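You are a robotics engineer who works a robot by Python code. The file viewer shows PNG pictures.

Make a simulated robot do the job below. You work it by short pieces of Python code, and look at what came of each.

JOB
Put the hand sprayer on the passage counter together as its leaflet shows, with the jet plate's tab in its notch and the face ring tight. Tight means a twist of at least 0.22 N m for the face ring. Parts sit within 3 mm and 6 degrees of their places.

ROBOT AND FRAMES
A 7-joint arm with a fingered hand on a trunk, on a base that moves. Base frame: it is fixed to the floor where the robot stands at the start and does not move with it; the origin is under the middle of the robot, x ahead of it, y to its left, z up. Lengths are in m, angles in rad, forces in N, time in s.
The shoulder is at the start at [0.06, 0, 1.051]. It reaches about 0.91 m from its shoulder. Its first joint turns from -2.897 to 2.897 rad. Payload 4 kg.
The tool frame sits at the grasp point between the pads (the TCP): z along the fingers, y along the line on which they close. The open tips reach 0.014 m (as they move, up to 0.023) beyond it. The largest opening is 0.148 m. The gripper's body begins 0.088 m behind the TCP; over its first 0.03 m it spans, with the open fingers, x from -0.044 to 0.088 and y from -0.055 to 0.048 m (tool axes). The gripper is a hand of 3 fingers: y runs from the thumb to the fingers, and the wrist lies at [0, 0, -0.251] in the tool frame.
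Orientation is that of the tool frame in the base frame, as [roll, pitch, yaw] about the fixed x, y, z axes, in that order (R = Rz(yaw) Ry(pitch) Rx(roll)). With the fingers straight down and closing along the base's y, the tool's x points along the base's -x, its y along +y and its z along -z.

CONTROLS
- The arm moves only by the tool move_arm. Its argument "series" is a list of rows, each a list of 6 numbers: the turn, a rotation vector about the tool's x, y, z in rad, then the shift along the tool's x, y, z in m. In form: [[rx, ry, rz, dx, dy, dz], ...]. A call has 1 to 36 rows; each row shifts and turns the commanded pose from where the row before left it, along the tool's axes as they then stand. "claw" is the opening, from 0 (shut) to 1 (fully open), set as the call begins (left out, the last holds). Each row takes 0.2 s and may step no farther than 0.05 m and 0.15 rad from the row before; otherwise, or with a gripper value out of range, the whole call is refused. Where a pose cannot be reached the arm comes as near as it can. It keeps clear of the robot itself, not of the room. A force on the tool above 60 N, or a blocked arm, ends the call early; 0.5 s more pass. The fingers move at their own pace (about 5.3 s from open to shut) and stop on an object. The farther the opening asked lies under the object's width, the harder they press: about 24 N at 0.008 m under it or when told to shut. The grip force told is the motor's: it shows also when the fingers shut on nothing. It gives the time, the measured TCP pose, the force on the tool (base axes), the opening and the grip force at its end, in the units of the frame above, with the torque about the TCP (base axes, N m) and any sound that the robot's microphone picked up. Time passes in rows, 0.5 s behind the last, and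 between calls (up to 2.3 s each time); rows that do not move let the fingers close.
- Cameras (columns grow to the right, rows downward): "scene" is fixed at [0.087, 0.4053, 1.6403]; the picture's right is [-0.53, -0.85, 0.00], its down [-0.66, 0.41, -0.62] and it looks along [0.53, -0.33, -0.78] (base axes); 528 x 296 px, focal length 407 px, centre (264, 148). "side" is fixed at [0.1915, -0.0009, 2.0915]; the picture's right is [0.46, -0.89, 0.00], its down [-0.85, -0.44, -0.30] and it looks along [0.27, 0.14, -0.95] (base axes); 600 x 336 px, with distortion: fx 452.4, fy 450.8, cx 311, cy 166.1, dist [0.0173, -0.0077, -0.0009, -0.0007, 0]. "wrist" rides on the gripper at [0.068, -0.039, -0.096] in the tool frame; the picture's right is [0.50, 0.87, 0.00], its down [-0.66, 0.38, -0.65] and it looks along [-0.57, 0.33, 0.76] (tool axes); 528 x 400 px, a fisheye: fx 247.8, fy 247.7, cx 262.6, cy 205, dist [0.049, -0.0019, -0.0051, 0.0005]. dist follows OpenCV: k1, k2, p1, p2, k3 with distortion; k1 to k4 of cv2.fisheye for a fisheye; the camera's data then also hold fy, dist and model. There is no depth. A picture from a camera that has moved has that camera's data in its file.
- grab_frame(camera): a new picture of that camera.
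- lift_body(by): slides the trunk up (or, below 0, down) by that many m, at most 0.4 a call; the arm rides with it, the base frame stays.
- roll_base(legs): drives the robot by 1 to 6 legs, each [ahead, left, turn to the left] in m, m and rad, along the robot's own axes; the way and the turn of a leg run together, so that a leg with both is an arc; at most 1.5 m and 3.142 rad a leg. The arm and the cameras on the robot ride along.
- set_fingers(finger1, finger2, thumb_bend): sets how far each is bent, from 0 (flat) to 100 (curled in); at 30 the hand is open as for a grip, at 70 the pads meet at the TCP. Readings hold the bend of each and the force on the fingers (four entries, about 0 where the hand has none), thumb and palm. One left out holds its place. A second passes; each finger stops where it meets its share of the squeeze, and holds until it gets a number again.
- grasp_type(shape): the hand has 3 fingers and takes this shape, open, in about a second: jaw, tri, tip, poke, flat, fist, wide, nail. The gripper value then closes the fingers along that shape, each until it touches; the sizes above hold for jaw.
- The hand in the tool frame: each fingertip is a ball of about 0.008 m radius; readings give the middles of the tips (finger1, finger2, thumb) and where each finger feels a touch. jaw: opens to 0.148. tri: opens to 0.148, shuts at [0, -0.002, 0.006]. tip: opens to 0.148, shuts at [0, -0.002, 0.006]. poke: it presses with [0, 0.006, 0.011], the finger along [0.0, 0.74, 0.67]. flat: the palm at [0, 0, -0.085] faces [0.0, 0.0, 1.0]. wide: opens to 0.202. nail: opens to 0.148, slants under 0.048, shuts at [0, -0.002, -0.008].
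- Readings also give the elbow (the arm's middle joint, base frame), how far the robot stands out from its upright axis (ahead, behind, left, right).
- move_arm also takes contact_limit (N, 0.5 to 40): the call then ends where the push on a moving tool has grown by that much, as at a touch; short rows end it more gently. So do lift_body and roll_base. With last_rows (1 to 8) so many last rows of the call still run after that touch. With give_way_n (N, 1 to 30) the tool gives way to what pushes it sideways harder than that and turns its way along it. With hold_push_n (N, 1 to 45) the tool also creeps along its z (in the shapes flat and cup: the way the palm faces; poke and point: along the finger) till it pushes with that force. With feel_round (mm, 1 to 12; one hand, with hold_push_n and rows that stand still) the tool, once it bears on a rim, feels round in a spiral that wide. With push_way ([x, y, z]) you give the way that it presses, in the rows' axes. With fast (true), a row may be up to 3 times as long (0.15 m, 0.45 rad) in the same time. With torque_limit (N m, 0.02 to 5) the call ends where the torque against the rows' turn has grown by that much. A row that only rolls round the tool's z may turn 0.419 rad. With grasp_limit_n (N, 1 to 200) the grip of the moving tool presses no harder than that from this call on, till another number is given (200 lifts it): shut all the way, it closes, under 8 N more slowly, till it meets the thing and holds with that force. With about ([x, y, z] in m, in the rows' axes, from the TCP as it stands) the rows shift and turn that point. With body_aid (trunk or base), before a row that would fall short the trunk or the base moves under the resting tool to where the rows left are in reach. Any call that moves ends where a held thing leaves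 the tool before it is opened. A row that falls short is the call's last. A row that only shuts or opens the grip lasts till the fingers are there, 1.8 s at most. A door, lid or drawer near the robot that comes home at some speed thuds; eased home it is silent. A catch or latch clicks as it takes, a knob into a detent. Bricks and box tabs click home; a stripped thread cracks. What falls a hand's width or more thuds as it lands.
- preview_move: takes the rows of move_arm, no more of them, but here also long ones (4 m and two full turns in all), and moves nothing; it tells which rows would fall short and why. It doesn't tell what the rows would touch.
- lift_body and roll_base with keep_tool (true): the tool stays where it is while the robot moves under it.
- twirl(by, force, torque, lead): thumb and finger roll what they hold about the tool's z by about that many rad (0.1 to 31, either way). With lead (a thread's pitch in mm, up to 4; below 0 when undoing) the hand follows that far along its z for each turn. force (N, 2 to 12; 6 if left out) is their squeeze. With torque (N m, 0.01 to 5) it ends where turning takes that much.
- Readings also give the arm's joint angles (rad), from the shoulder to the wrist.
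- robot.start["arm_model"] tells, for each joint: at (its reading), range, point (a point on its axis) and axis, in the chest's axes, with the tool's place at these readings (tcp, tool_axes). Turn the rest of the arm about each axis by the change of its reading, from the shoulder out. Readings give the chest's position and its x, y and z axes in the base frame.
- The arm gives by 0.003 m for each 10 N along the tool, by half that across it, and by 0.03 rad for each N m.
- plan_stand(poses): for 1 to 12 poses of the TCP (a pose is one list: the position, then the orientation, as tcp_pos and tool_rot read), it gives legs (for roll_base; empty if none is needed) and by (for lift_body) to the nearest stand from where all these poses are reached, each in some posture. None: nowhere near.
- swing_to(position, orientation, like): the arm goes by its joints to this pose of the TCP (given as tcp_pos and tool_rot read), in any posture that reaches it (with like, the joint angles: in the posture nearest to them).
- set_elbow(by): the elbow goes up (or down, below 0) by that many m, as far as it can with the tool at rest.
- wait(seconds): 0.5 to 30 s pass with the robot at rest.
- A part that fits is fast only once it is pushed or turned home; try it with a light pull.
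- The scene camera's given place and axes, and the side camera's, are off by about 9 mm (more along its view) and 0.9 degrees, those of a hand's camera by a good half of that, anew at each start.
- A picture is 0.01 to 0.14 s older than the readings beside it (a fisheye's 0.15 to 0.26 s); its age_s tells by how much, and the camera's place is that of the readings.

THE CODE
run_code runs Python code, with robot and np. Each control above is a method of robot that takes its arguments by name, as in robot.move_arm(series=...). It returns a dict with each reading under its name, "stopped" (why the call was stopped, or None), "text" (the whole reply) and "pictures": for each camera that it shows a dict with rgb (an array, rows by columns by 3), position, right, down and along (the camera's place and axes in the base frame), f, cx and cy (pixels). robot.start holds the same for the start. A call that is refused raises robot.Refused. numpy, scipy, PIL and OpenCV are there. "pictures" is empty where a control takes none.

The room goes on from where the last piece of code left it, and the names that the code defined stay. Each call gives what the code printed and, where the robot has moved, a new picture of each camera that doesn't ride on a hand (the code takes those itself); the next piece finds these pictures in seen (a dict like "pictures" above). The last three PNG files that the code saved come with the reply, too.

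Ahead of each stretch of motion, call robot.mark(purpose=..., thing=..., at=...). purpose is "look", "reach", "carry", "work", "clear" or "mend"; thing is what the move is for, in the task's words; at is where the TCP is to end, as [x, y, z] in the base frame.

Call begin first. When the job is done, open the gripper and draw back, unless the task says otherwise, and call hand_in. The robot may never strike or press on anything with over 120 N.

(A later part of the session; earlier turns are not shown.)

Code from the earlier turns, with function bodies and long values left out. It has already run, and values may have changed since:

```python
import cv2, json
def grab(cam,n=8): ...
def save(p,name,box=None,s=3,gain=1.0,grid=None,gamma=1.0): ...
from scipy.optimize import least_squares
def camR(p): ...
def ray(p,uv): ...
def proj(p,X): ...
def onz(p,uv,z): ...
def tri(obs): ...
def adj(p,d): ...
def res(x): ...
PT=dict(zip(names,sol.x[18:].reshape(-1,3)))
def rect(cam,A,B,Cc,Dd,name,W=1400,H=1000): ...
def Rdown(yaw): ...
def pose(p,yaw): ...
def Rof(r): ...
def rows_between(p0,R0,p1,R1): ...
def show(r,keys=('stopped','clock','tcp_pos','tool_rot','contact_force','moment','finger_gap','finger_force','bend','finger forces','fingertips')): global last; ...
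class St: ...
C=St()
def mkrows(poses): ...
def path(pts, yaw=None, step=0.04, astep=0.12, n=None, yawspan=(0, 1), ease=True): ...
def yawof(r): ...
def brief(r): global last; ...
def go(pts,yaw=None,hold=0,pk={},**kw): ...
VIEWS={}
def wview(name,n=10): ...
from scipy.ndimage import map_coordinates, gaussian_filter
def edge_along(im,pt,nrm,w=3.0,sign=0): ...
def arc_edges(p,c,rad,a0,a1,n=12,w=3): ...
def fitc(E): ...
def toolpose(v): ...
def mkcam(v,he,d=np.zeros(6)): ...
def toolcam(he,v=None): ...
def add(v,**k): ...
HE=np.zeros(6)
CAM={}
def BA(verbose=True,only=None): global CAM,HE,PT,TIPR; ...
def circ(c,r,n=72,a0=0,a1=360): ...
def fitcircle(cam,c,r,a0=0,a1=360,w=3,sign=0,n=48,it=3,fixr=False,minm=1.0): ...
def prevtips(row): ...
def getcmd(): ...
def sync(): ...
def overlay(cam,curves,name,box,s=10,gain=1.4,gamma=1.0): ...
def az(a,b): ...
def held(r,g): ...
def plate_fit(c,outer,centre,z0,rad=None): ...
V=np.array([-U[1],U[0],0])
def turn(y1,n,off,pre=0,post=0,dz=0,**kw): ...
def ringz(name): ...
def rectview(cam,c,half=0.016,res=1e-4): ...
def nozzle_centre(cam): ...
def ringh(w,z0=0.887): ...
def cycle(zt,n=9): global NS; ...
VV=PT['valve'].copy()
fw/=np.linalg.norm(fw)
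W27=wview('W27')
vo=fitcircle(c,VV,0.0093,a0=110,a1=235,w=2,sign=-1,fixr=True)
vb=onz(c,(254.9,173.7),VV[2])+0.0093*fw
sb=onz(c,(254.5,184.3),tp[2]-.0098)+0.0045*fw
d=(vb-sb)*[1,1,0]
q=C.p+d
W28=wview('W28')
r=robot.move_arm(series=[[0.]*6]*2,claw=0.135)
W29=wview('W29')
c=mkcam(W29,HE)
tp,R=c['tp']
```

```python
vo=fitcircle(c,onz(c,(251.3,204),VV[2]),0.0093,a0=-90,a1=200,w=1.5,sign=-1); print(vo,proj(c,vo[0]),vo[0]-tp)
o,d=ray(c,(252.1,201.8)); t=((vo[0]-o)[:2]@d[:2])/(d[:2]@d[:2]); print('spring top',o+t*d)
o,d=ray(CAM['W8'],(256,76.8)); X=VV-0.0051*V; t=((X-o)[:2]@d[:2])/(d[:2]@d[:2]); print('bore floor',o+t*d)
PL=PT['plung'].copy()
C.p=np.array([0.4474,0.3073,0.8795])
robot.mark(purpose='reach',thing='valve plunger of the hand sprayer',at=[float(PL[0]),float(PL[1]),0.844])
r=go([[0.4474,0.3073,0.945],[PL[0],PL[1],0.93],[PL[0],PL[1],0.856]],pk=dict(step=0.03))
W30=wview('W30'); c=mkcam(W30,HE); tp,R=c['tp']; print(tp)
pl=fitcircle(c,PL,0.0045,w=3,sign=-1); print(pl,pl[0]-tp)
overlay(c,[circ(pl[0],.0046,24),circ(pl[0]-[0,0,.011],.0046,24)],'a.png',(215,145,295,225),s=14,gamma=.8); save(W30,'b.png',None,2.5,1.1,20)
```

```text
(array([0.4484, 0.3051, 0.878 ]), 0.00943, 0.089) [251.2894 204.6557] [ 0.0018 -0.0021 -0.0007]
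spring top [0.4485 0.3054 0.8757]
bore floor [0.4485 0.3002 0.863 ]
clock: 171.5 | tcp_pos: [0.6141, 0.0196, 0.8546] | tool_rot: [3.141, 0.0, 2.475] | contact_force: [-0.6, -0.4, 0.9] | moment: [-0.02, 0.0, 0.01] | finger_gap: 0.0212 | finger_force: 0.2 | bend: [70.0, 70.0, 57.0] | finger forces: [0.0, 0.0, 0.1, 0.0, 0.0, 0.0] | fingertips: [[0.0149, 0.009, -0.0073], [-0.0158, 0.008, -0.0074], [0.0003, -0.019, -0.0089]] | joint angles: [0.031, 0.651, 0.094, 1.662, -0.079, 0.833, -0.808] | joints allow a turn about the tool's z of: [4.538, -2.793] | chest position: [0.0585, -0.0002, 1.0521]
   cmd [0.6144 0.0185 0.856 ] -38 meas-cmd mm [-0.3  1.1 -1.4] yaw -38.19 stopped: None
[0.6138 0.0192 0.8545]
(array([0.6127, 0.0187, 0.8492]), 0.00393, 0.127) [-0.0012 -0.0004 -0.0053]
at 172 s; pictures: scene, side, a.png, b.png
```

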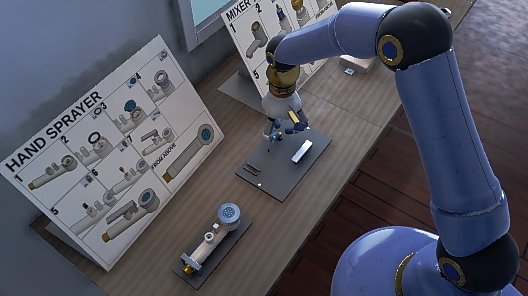

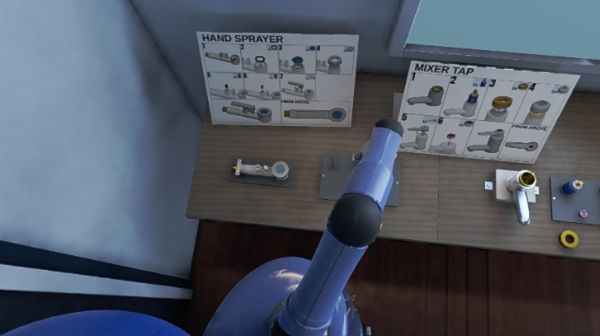

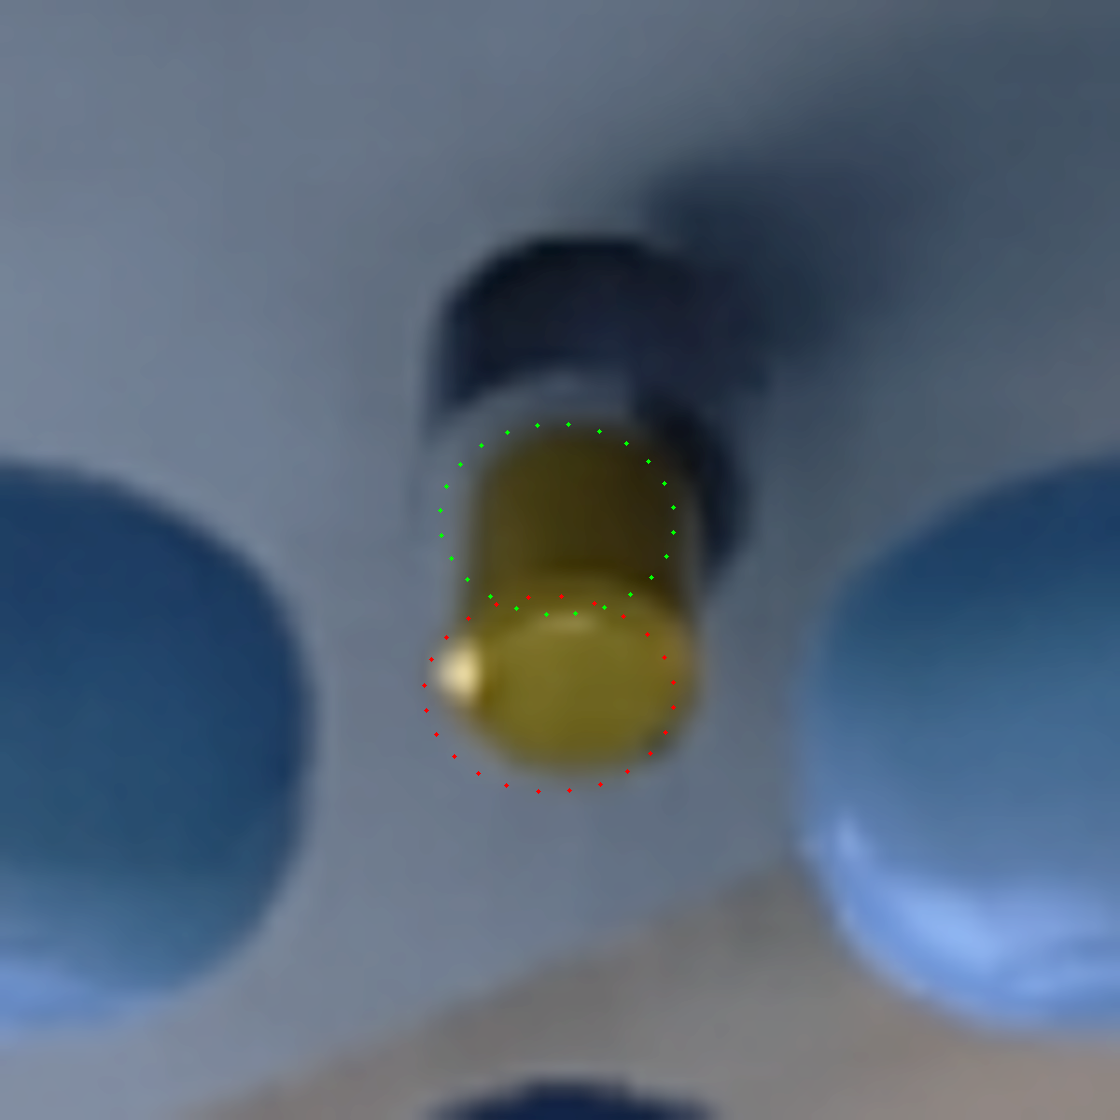

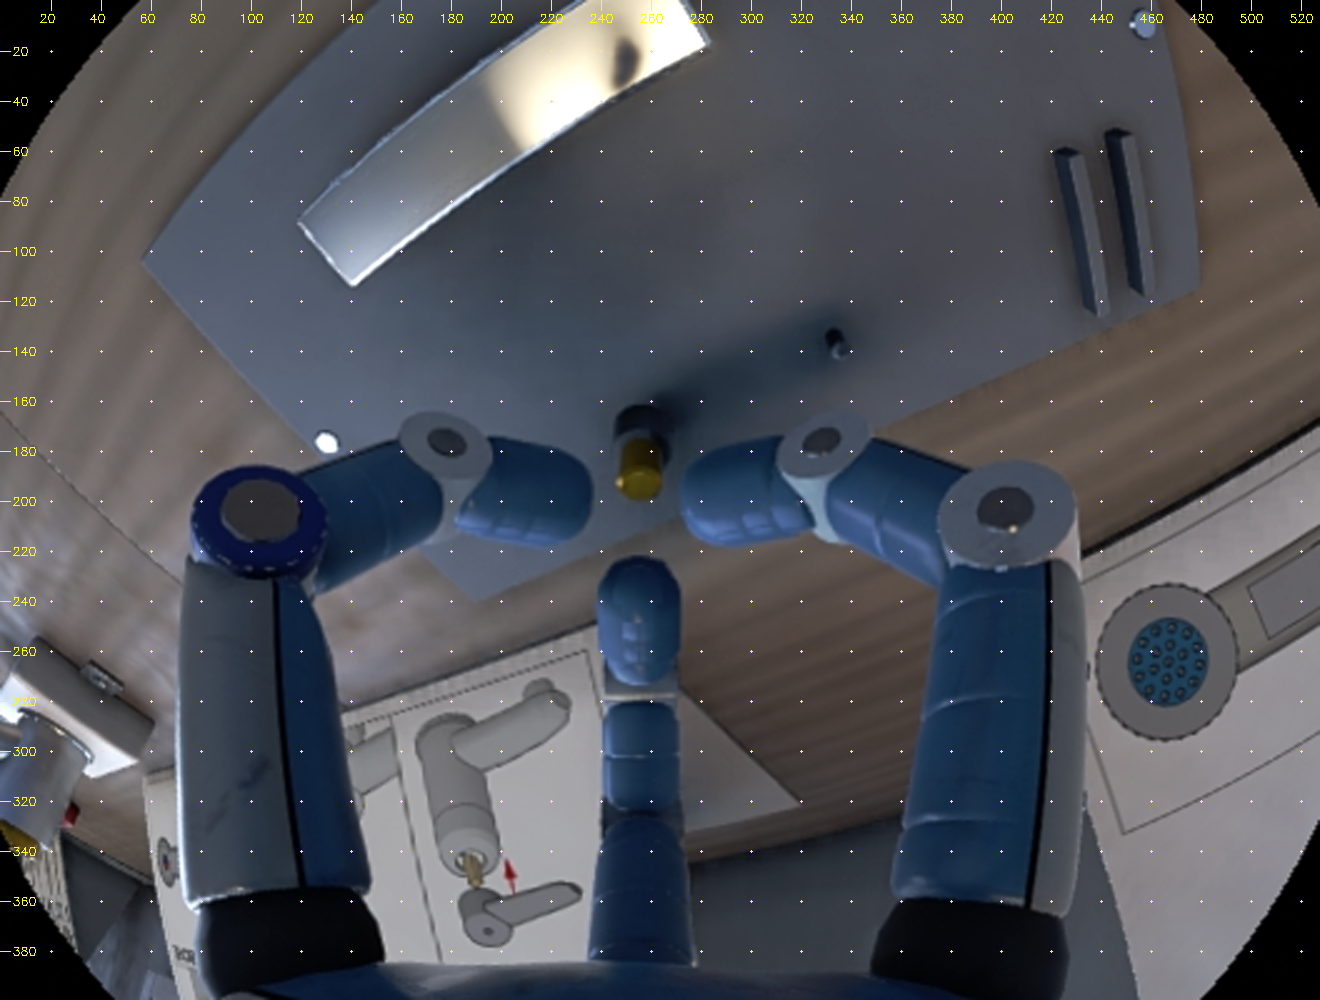

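```python
add('W30',plung=(255.3,193.2),tFR=(55.8,104),tBR=(191.3,240.3),tBL=(479.6,115),screwR=(130.2,176.3),lev1=(283.6,17.3),lev3=(118.2,89),lev4=(140.5,114.7))
BA(verbose=False,only=['plung','lev1','lev2','lev3','lev4'])
c=CAM['W30']; tp,R=c['tp']; PL=PT['plung'].copy(); d=onz(c,(255.3,193.2),PL[2])-tp; print(tp,d)
assert np.linalg.norm(d[:2])<0.003
q=C.p+[d[0],d[1],0]
r=go([q-[0,0,.003],q+[0,0,d[2]-0.0062]],contact_limit=3,pk=dict(step=0.004))
if r['stopped']: sync()
W31=wview('W31'); c=mkcam(W31,HE); print(c['tp'][0]); save(W31,'b.png',(215,165,295,245),14,1.3,10,gamma=.8)
```

```text
HE [ 0.0041  0.002   0.0016 -0.0035 -0.0032  0.0007] sd [0.0003 0.0003 0.0005 0.0012 0.0013 0.0012] tipr 0.008496983274040895 cost 157.59336371066775
jet [0.5105 0.0895 0.8353] [0.3 0.3 0.8] {'S': 0.3, 'D': 0.1, 'W0': 0.5, 'W1': 0.3, 'W2': 0.2, 'W3': 0.3, 'W7': 1.3, 'W11': 0.3}
plung [0.6144 0.0186 0.8491] [0.4 0.4 0.7] {'S': 0.2, 'D': 0.0, 'W0': 0.2, 'W1': 0.5, 'W2': 0.8, 'W3': 0.8, 'W7': 0.2, 'W8': 0.9, 'W19': 0.3, 'W22': 0.3, 'W30': 0.1}
lfBR [0.7007 0.1332 0.823 ] [0.5 0.4 0.8] {'S': 0.8, 'D': 0.2, 'W0': 1.3, 'W1': 0.5, 'W2': 0.4, 'W3': 1.1, 'W11': 0.2, 'W17': 0.4, 'W19': 1.2, 'W26': 0.9}
mxBL [ 0.6896 -0.0051  0.8226] [0.5 0.5 0.8] {'S': 0.5, 'D': 0.6, 'W0': 0.9, 'W1': 0.2, 'W2': 0.7, 'W3': 1.0, 'W7': 0.9, 'W17': 1.6, 'W19': 0.4}
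lev1 [0.5333 0.0422 0.8491] [0.3 0.4 0.8] {'S': 0.3, 'D': 0.3, 'W0': 0.2, 'W2': 0.3, 'W3': 1.2, 'W30': 0.5}
lev2 [0.518  0.0363 0.8492] [0.3 0.5 0.9] {'S': 0.3, 'D': 0.6, 'W0': 0.5, 'W2': 0.4, 'W3': 0.3, 'W7': 0.5}
lev3 [ 0.5458 -0.032   0.8497] [0.4 0.5 0.7] {'S': 0.3, 'D': 0.6, 'W0': 0.1, 'W2': 0.7, 'W3': 0.7, 'W7': 1.0, 'W22': 0.4, 'W30': 1.3}
lev4 [ 0.5611 -0.0261  0.8494] [0.4 0.5 0.8] {'S': 0.6, 'D': 0.3, 'W0': 0.4, 'W2': 0.7, 'W3': 0.6, 'W22': 1.0, 'W30': 0.4}
[0.6136 0.0186 0.8577] [ 0.0008 -0.0001 -0.0086]
clock: 173.0 | tcp_pos: [0.6143, 0.0201, 0.8427] | tool_rot: [3.141, 0.002, 2.475] | contact_force: [0.2, 0.5, -0.1] | moment: [0.01, -0.03, -0.01] | finger_gap: 0.0212 | finger_force: 0.1 | bend: [70.0, 70.0, 57.0] | finger forces: [0.0, 0.0, 0.0, 0.1, 0.0, 0.0] | fingertips: [[0.0149, 0.009, -0.0073], [-0.0158, 0.008, -0.0074], [0.0003, -0.019, -0.0089]] | joint angles: [0.03, 0.675, 0.093, 1.667, -0.082, 0.803, -0.805] | joints allow a turn about the tool's z of: [4.538, -2.793] | chest position: [0.0585, -0.0002, 1.0521]
   cmd [0.6153 0.0184 0.8412] -38 meas-cmd mm [-1.   1.7  1.5] yaw -38.19 stopped: None
[0.614  0.0183 0.8424]
at 173 s; pictures: scene, side, b.png
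```

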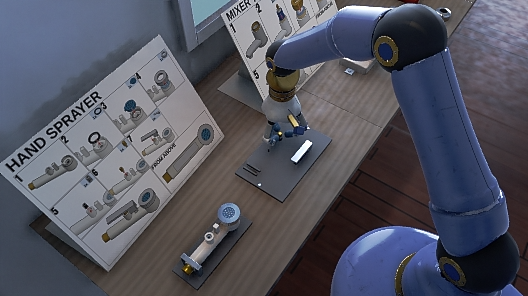

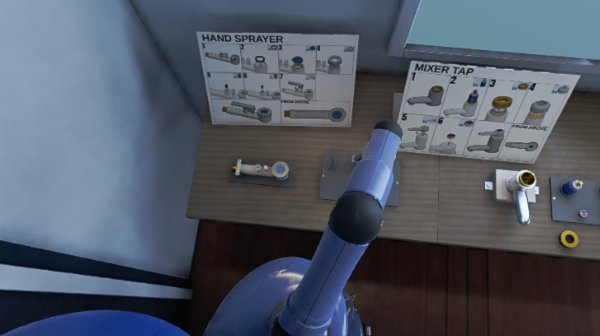

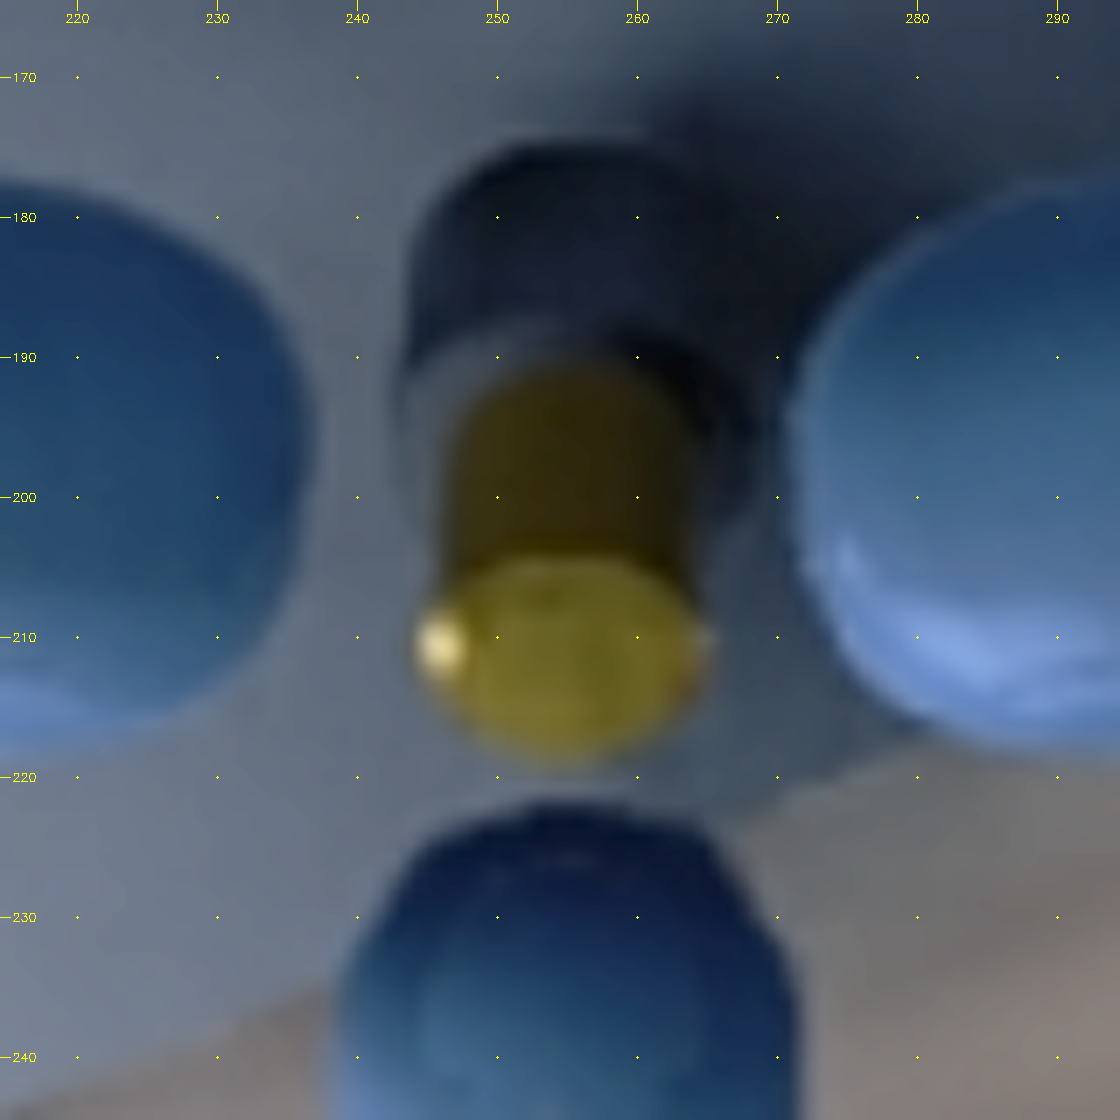

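```python
r=robot.move_arm(series=[[0.]*6]*2,claw=0.0,grasp_limit_n=5); brief(r)
W32=wview('W32'); save(W32,'a.png',(215,165,295,245),12,1.3,10,gamma=.7)
assert held(r,0.003)
robot.mark(purpose='carry',thing='valve plunger of the hand sprayer',at=[float(VV[0]),float(VV[1]),0.8805])
r=go([C.p+[0,0,0.03]],contact_limit=4,pk=dict(n=5,ease=True))
if r['stopped']: sync()
W33=wview('W33'); save(W33,'b.png',(215,145,295,235),12,1.3,10,gamma=.7)
```

```text
clock: 174.5 | tcp_pos: [0.6145, 0.0202, 0.8423] | tool_rot: [3.141, 0.002, 2.475] | contact_force: [-0.4, 0.5, 0.2] | mean force: [-0.03, -0.08, -0.04] | moment: [0.0, 0.01, -0.02] | finger_gap: 0.0082 | finger_force: 4.8 | bend: [74.0, 74.0, 61.0] | finger forces: [3.7, 3.5, 0.1, 0.0, 3.4, 0.1] | fingertips: [[0.0093, 0.0047, -0.009], [-0.0086, 0.0056, -0.0091], [0.0, -0.0108, -0.0088]] | touch: [[0.0038, 0.0024, -0.0091], [-0.0038, 0.0027, -0.009], [0.0005, -0.0047, -0.0089]] | joint angles: [0.03, 0.677, 0.093, 1.665, -0.082, 0.803, -0.805] | joints allow a turn about the tool's z of: [4.538, -2.793] | chest position: [0.0585, -0.0002, 1.0521]
   cmd [0.6153 0.0184 0.8412] -38 meas-cmd mm [-0.8  1.8  1.1] yaw -38.19 stopped: None
clock: 176.1 | tcp_pos: [0.6149, 0.0181, 0.8714] | tool_rot: [3.141, 0.002, 2.475] | contact_force: [-0.3, -0.3, -0.3] | moment: [-0.01, 0.05, 0.03] | finger_gap: 0.0073 | finger_force: 5.0 | bend: [73.0, 74.0, 62.0] | finger forces: [3.5, 3.4, 0.0, 0.0, 3.6, 0.0] | fingertips: [[0.0093, 0.0047, -0.009], [-0.0086, 0.0056, -0.0091], [0.0, -0.0108, -0.0088]] | touch: [[0.0037, 0.0016, -0.0097], [-0.0039, 0.0017, -0.0092], [0.0007, -0.0052, -0.0089]] | joint angles: [0.035, 0.628, 0.098, 1.648, -0.077, 0.869, -0.81] | joints allow a turn about the tool's z of: [4.538, -2.793] | chest position: [0.0585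, -0.0003, 1.0521]
   cmd [0.6153 0.0184 0.8712] -38 meas-cmd mm [-0.4 -0.3  0.2] yaw -38.19 stopped: None
at 176 s; pictures: scene, side, a.png, b.png
```

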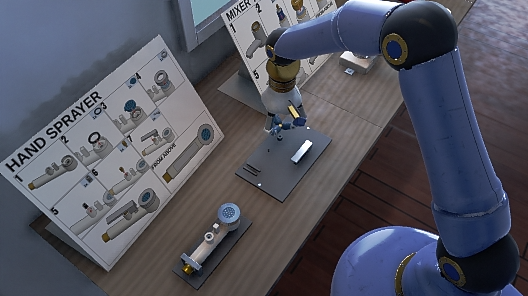

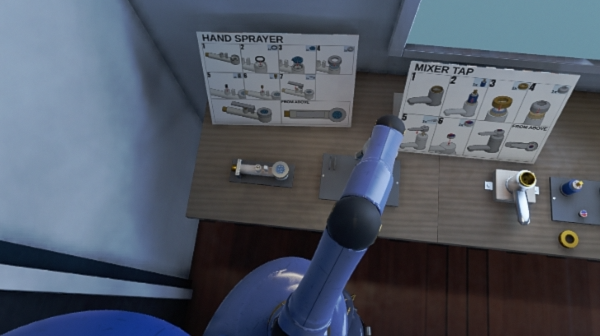

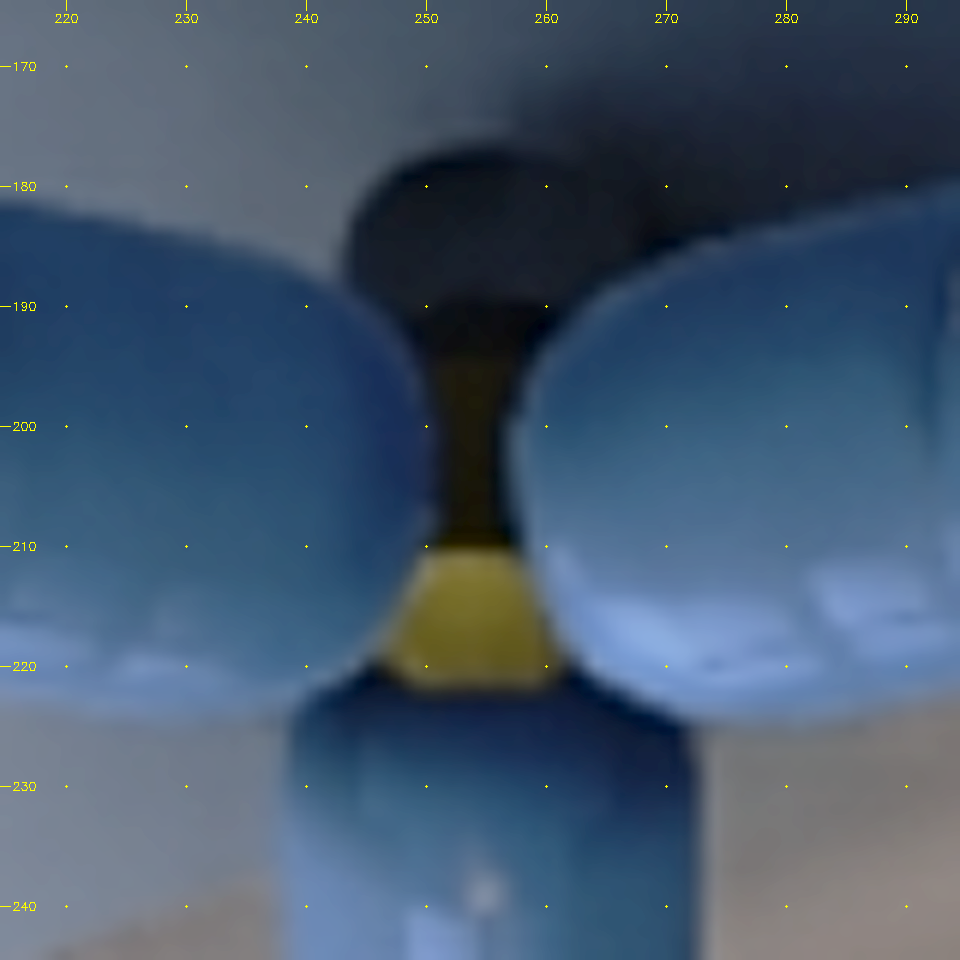

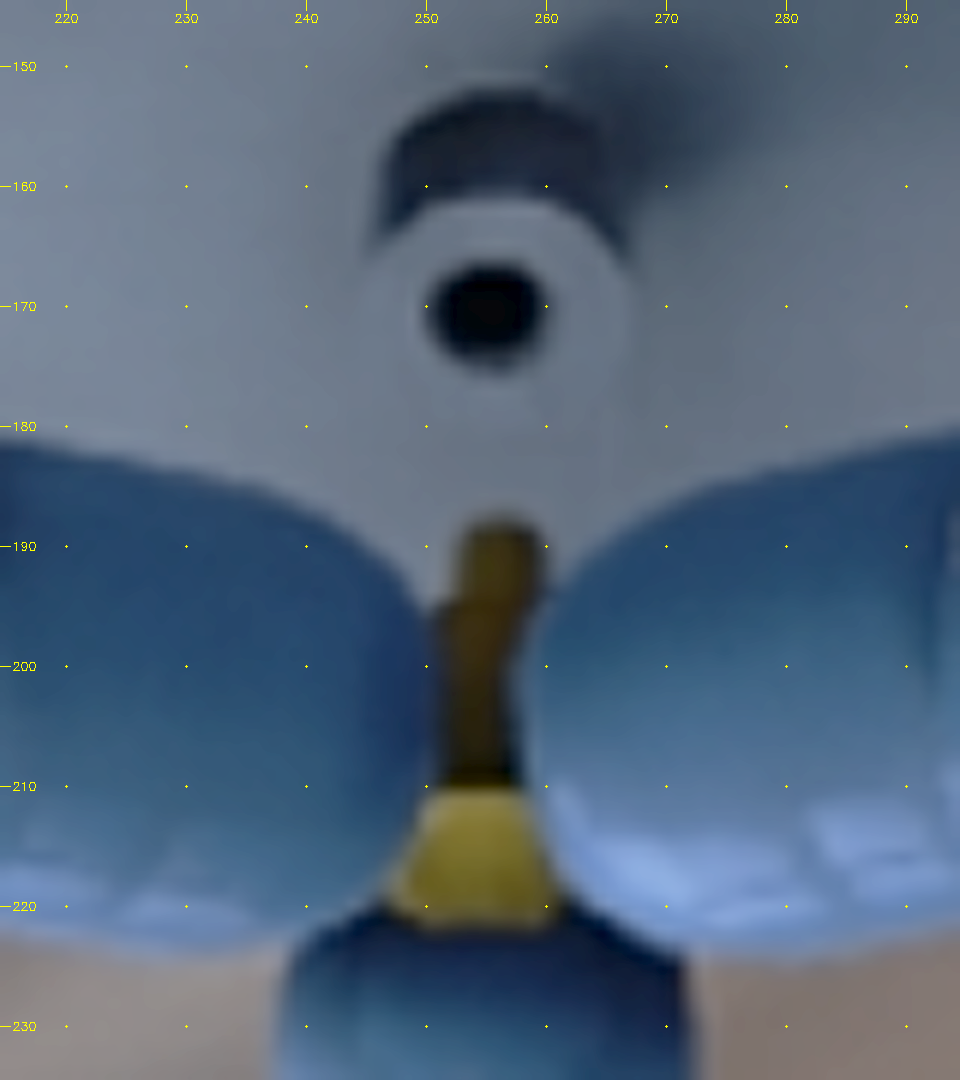

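```python
q=np.array([0.4478,0.3058,0])
r=go([[0.613,0.022,0.93],q+[0,0,0.945],q+[0,0,0.8925]],pk=dict(step=0.03))
W34=wview('W34'); c=mkcam(W34,HE); tp,R=c['tp']; print(tp)
save(W34,'a.png',(225,160,285,230),16,1.3,5,gamma=.7)
tc=toolcam(HE); fwt=np.array([-.866,.5,0])
for nm,uv,rad in(('top',(254,210.1),.0040),('head bottom',(255,194.7),.0046),('stem tip',(256.2,187.3),.0017)):
    o,d=ray(tc,uv); t=(-rad-o@fwt)/(d@fwt); print(nm,o+t*d+rad*fwt)
```

```text
clock: 180.2 | tcp_pos: [0.4473, 0.3079, 0.893] | tool_rot: [3.141, 0.002, 2.475] | contact_force: [-0.3, -1.1, -0.3] | moment: [0.01, 0.0, 0.0] | finger_gap: 0.0076 | finger_force: 4.6 | bend: [73.0, 74.0, 61.0] | finger forces: [3.8, 3.7, 0.0, 0.0, 3.8, 0.0] | fingertips: [[0.0093, 0.0047, -0.009], [-0.0086, 0.0056, -0.0091], [0.0, -0.0108, -0.0088]] | touch: [[0.0037, 0.0028, -0.0089], [-0.0044, 0.0021, -0.0091], [0.0005, -0.0049, -0.0084]] | joint angles: [-0.562, 0.48, 0.236, 1.833, -0.147, 0.845, -0.031] | joints allow a turn about the tool's z of: [4.014, -3.665] | chest position: [0.0584, -0.0002, 1.0521]
   cmd [0.4478 0.3058 0.8925] -38 meas-cmd mm [-0.5  2.1  0.5] yaw -38.19 stopped: None
[0.4476 0.3072 0.8935]
top [-0.   -0.   -0.01]
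head bottom [0.0001 0.0002 0.0005]
stem tip [0.0003 0.0005 0.0104]
at 180 s; pictures: scene, side, a.png
```

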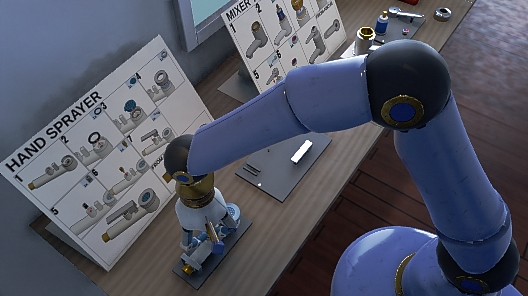

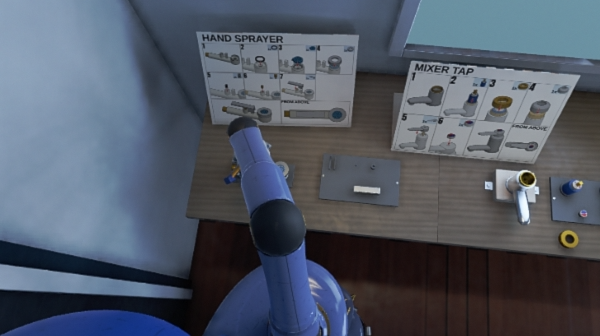

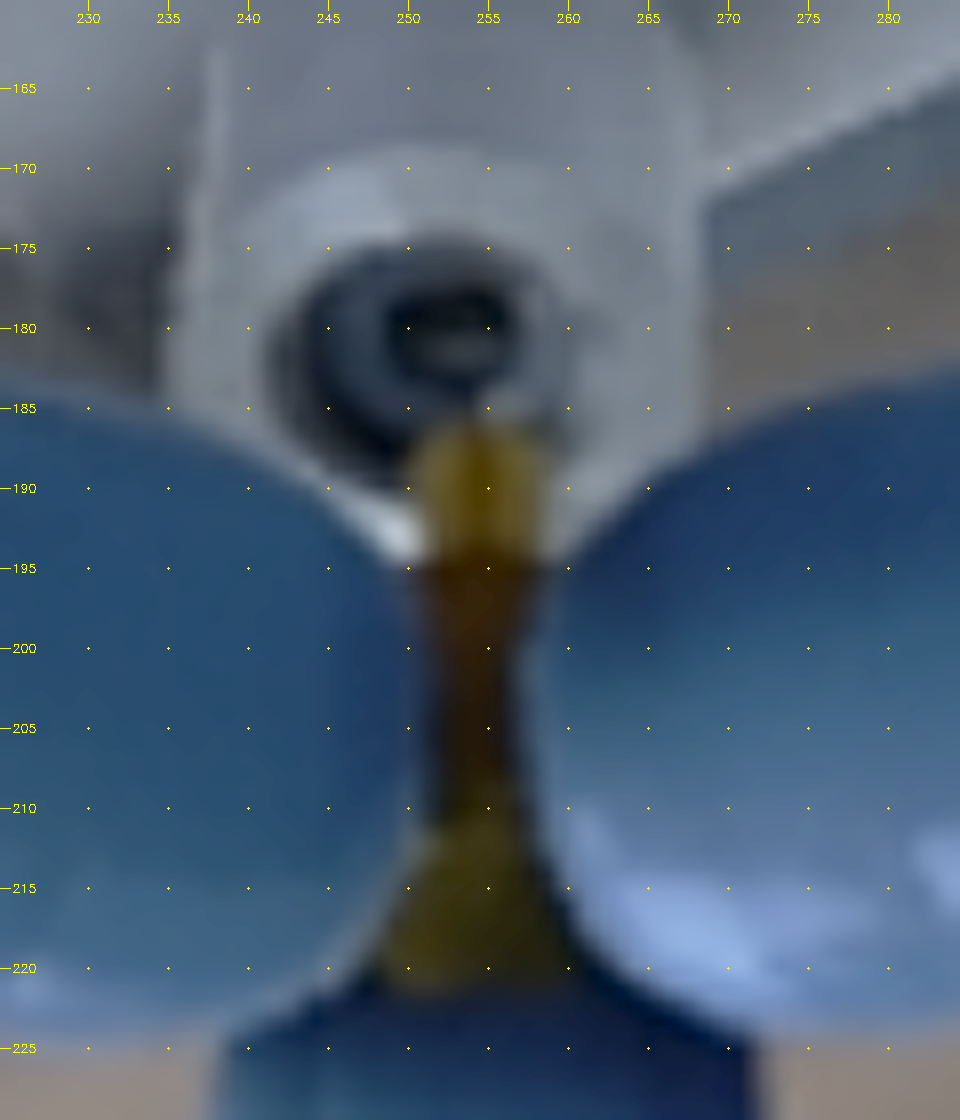

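```python
sh=onz(c,(252.7,180.4),0.8757); vb=onz(c,(251.5,168.6),VV[2])+0.0093*fw; st=onz(c,(254.5,185.8),tp[2]-.0103)+0.002*fw
print('hole',sh,'boss',vb,'stem',st,sh-st,vb-tp)
d=(sh-st)*[1,1,0]; assert np.linalg.norm(d)<0.0025
q=C.p+d
r=go([q-[0,0,.002],q-[0,0,.0056]],contact_limit=2.5,pk=dict(step=0.002,ease=False))
if r['stopped']: sync()
W35=wview('W35'); c=mkcam(W35,HE); tp,R=c['tp']; print(tp)
save(W35,'a.png',(225,160,285,230),16,1.3,5,gamma=.7)
```

```text
hole [0.4465 0.3058 0.8757] boss [0.4465 0.3054 0.878 ] stem [0.4468 0.3069 0.8832] [-0.0003 -0.0012 -0.0075] [-0.0011 -0.0018 -0.0155]
clock: 181.3 | tcp_pos: [0.4468, 0.3065, 0.8881] | tool_rot: [3.141, 0.002, 2.475] | contact_force: [0.9, 0.4, 0.4] | moment: [0.0, -0.02, 0.03] | finger_gap: 0.0076 | finger_force: 4.7 | bend: [73.0, 74.0, 61.0] | finger forces: [3.8, 3.5, 0.0, 0.0, 3.8, 0.0] | fingertips: [[0.0093, 0.0047, -0.009], [-0.0086, 0.0056, -0.0091], [0.0, -0.0108, -0.0088]] | touch: [[0.0032, 0.0029, -0.0095], [-0.0033, 0.0014, -0.0089], [0.0002, -0.0051, -0.0091]] | joint angles: [-0.564, 0.49, 0.234, 1.841, -0.152, 0.826, -0.03] | joints allow a turn about the tool's z of: [4.014, -3.665] | chest position: [0.0584, -0.0002, 1.0521]
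   cmd [0.4475 0.3046 0.8869] -38 meas-cmd mm [-0.7  1.9  1.2] yaw -38.19 stopped: None
[0.4469 0.3057 0.8875]
at 181 s; pictures: scene, side, a.png
```

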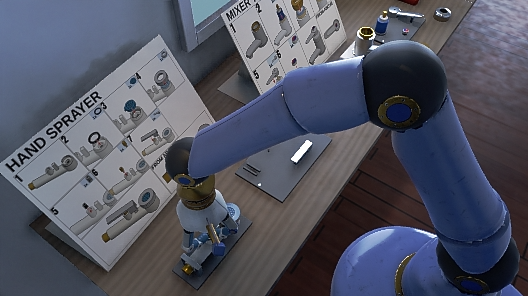

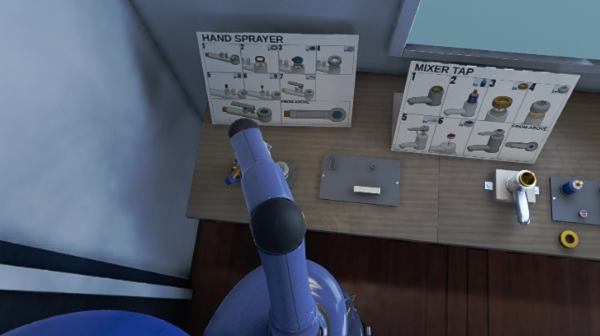

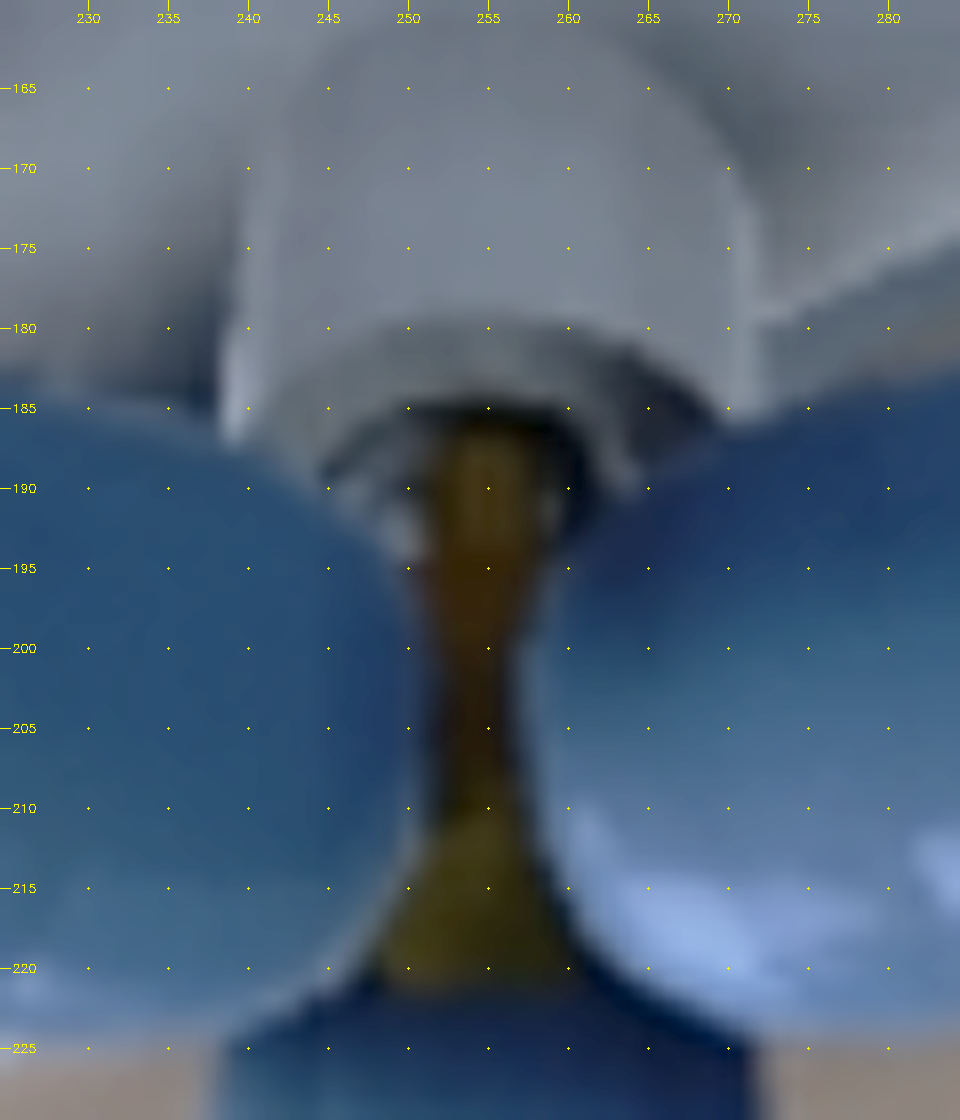

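```python
def plane_pts(cam,uvs,P0,n):
    out=[]
    for uv in uvs:
        o,d=ray(cam,uv); out.append(o+d*((P0-o)@n)/(d@n))
    return np.array(out)
nl=np.cross(PT['lfBL']-PT['lfBR'],PT['lfTR']-PT['lfBR']); nl/=np.linalg.norm(nl)
ref=CAM['W26']
def gray(p): return cv2.cvtColor(p['rgb'],cv2.COLOR_RGB2GRAY).astype(np.float32)
Z=np.array([0,0,1.])
patches=[((205,327),PT['lfBR'],nl,16),((292,305),PT['lfBR'],nl,13),((335,352),PT['lfBR'],nl,13),((340,280),PT['lfBR'],nl,13),((450,255),PT['lfBR'],nl,13),((460,320),PT['lfBR'],nl,13),((185,310),PT['lfBR'],nl,9),((462,192),PT['lfBR'],nl,9),
 ((145,165),PT['bFR'],Z,8),((347,48),PT['bFR'],Z,9),((78,187),PT['tFL'],Z,7),((375,126),PT['bFR'],Z,6)]
def register(w,ref=ref,patches=patches,d0=None):
    G=gray(w); Gr=gray(ref); PP=[]
    for uv,P0,n,h in patches:
        g=np.array([(uv[0]+i,uv[1]+j) for i in range(-h,h+1) for j in range(-h,h+1)],float)
        v=map_coordinates(gaussian_filter(Gr,.8),[g[:,1],g[:,0]],order=1); PP.append((plane_pts(ref,g,P0,n),(v-v.mean())/v.std()))
    x=np.zeros(6) if d0 is None else d0
    for sg in (2,.8):
        Gs=gaussian_filter(G,sg)
        def f(x):
            cc=mkcam(w,HE,x); r=[]
            for X,v in PP:
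                u=proj(cc,X); a=map_coordinates(Gs,[u[:,1],u[:,0]],order=1,mode='nearest'); r.append(((a-a.mean())/a.std()-v)*15/np.sqrt(len(v)))
            return np.r_[np.concatenate(r),x[:3]/.002,x[3:]/.0015]
        s=least_squares(f,x,x_scale=1e-3,diff_step=None,jac=lambda x:np.stack([(f(x+e*5e-5)-f(x-e*5e-5))/1e-4 for e in np.eye(6)],1)); x=s.x
    return mkcam(w,HE,x),x,s.cost
for nm in('W27','W29','W34','W35'):
    cc,x,cost=register(VIEWS[nm]); VIEWS[nm]['reg']=cc; print(nm,cc['tp'][0],np.round(x*1e3,1),round(cost),'boss near edge',proj(cc,VV-0.0093*fw))
```

```text
W27 [0.4462 0.3055 0.891 ] [-1.1 -0.9  0.5 -0.6 -0.4  0.7] 28 boss near edge [254.3207 173.4798]
W29 [0.4465 0.307  0.8773] [-0.1 -0.2 -1.5 -0.7  0.5  1.7] 239 boss near edge [250.2836 189.4794]
W34 [0.447  0.3072 0.8947] [-0.6  0.   1.1 -1.2  0.8 -0.1] 20 boss near edge [251.0555 168.8452]
W35 [0.4463 0.3052 0.8859] [-0.6 -0.6 -1.6 -0.9 -0.1  0.6] 44 boss near edge [254.5992 178.9107]
at 181 s; pictures: none, as the robot has not moved
```

```python
W36=wview('W36'); print(W36['age_s'],W35['age_s'],W36['position'],W35['position'])
cc,x,cost=register(W36); print(cc['tp'][0],np.round(x*1e3,1),round(cost),proj(cc,VV-0.0093*fw))
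tp=cc['tp'][0]
for dz in(0,0.0015):
    c2=dict(cc); c2['position']=cc['position']+[0,0,dz]
    vb=onz(c2,(255,179.2),VV[2])+0.0093*fw; st=onz(c2,(254.8,185.8),tp[2]+dz-.0103)+0.002*fw; print(dz,vb,st,(vb-st)@fw,(vb-tp)@fw)
save(W36,'a.png',(225,160,285,230),16,1.3,5,gamma=.6)
```

```text
0.207 0.207 [0.3695 0.3162 0.9827] [0.3695 0.3162 0.9827]
[0.4463 0.3052 0.8859] [-0.6 -0.6 -1.6 -0.9 -0.1  0.6] 43 [254.5964 178.9234]
0 [0.4469 0.3052 0.878 ] [0.4455 0.3051 0.8756] 0.001364233000186112 0.0006013330004789975
0.0015 [0.4479 0.3049 0.878 ] [0.4455 0.3051 0.8771] 0.00242452463761359 0.001661624637906476
at 181 s; pictures: a.png
```

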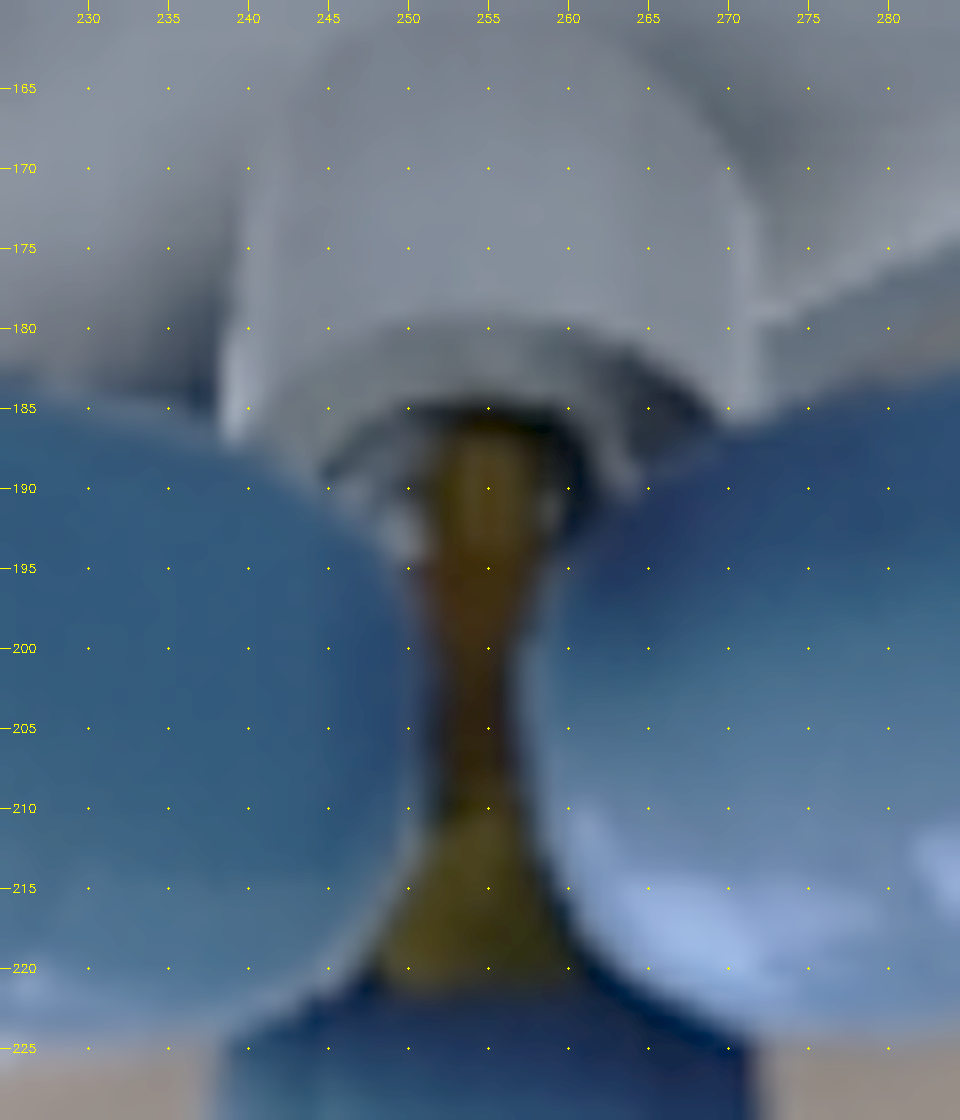

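```python
q=C.p+0.0009*fw
r=go([q,q-[0,0,.0005],q-[0,0,.002],q-[0,0,.0085]],contact_limit=2.5,hold=1,pk=dict(step=0.0011,ease=False))
if r['stopped']: sync()
W37=wview('W37'); cc,x,cost=register(W37); print(cc['tp'][0],np.round(x*1e3,1),round(cost))
save(W37,'a.png',(225,165,285,235),16,1.3,5,gamma=.6)
```

```text
clock: 183.7 | tcp_pos: [0.4475, 0.3067, 0.8794] | tool_rot: [3.141, 0.002, 2.475] | contact_force: [-0.6, 0.6, 0.0] | moment: [-0.03, -0.01, -0.03] | finger_gap: 0.0082 | finger_force: 5.3 | bend: [74.0, 74.0, 61.0] | finger forces: [4.3, 3.5, 0.0, 0.0, 4.3, 0.0] | fingertips: [[0.0093, 0.0047, -0.009], [-0.0086, 0.0056, -0.0091], [0.0, -0.0108, -0.0088]] | touch: [[0.0039, 0.0017, -0.0098], [-0.0038, 0.0013, -0.0088], [-0.0001, -0.0056, -0.0094]] | joint angles: [-0.564, 0.506, 0.23, 1.845, -0.155, 0.806, -0.028] | joints allow a turn about the tool's z of: [4.014, -3.665] | chest position: [0.0584, -0.0001, 1.0521] | stopped in row 10: the force on the tool changed by as much as was asked; the commanded pose now lies on the row's line, as far along as the tool got
   cmd [0.4484 0.3045 0.8784] -38 meas-cmd mm [-0.9  2.2  1. ] yaw -38.19 stopped: stopped in row 10: the force on the tool changed by as much as was asked; the commanded pose now lies on the row's line, as far along as the tool got
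   synced cmd [0.4482 0.3058 0.8804]
[0.4474 0.3054 0.8782] [-0.1 -0.4 -1.7 -1.  -0.1  0.5] 97
at 184 s; pictures: scene, side, a.png
```

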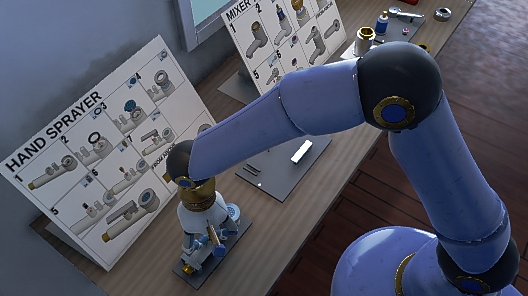

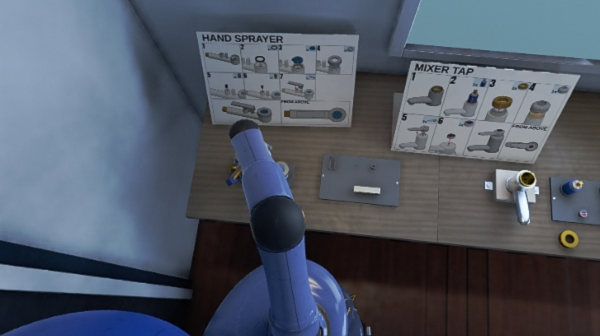

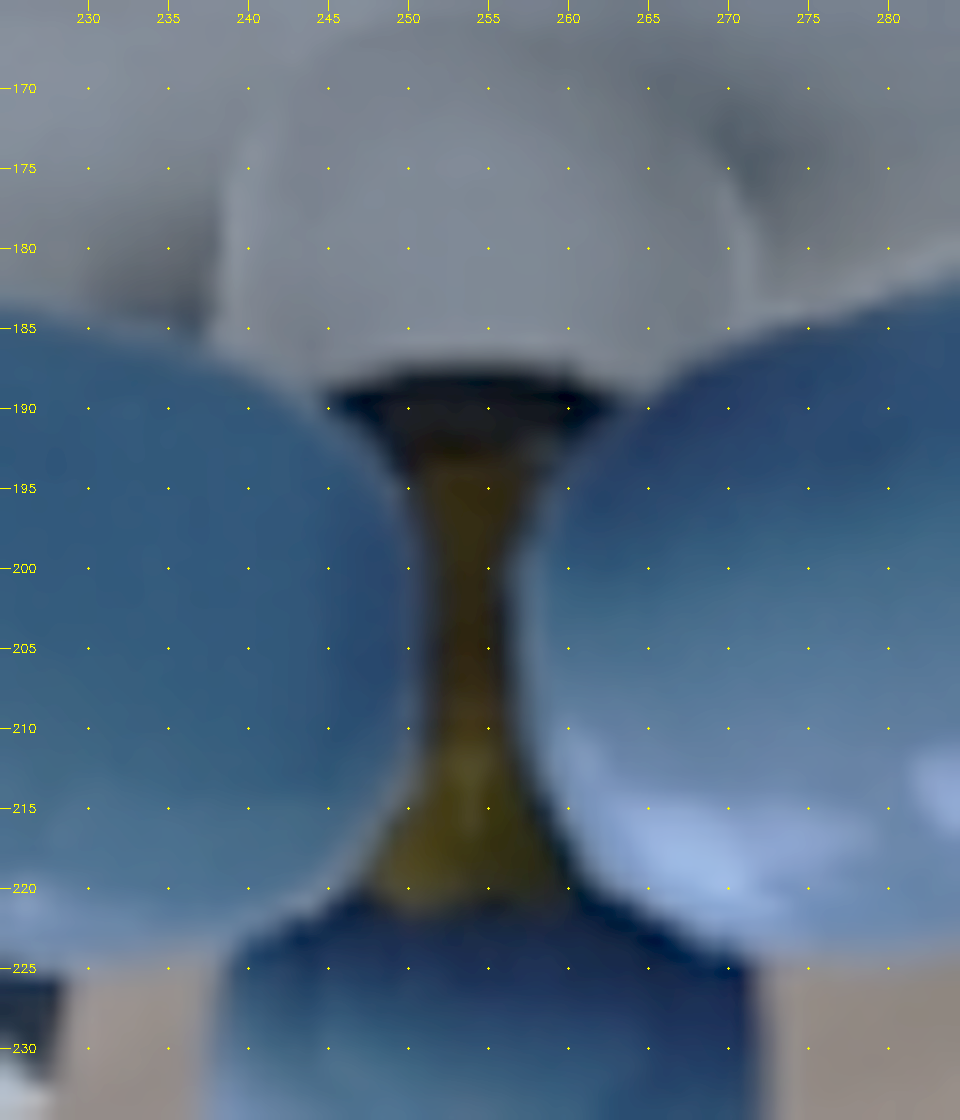

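```python
robot.mark(purpose='clear',thing='valve plunger of the hand sprayer',at=[0.447,0.306,0.88])
r=robot.move_arm(series=[[0.]*6]*2,claw=0.16); brief(r)
W38=wview('W38'); cc,x,cost=register(W38); print(cc['tp'][0],np.round(x*1e3,1),round(cost))
overlay(cc,[circ(VV,.0094,36),circ(VV+[0,0,.0087],.004,24),circ(VV,.0046,24)],'a.png',(220,165,290,235),s=16,gain=1.3,gamma=.7)
save(W38,'b.png',None,2.5,1.1,20)
```

```text
clock: 185.2 | tcp_pos: [0.4477, 0.3067, 0.8795] | tool_rot: [3.141, 0.002, 2.475] | contact_force: [-0.3, -0.2, 0.3] | mean force: [0.0, -0.21, -0.08] | moment: [-0.01, 0.0, 0.03] | finger_gap: 0.0231 | finger_force: 0.0 | bend: [69.0, 70.0, 57.0] | finger forces: [0.0, 0.1, 0.0, 0.0, 0.0, 0.0] | fingertips: [[0.0169, 0.0106, -0.0078], [-0.0172, 0.0087, -0.008], [-0.0006, -0.0202, -0.0079]] | joint angles: [-0.564, 0.506, 0.23, 1.845, -0.155, 0.806, -0.028] | joints allow a turn about the tool's z of: [4.014, -3.665] | chest position: [0.0584, -0.0001, 1.0521]
   cmd [0.4482 0.3058 0.8804] -38 meas-cmd mm [-0.5  0.9 -0.9] yaw -38.19 stopped: None
[0.4477 0.3053 0.8785] [-0.  -0.6 -1.4 -1.1  1.3  1.9] 232
at 185 s; pictures: scene, side, a.png, b.png
```

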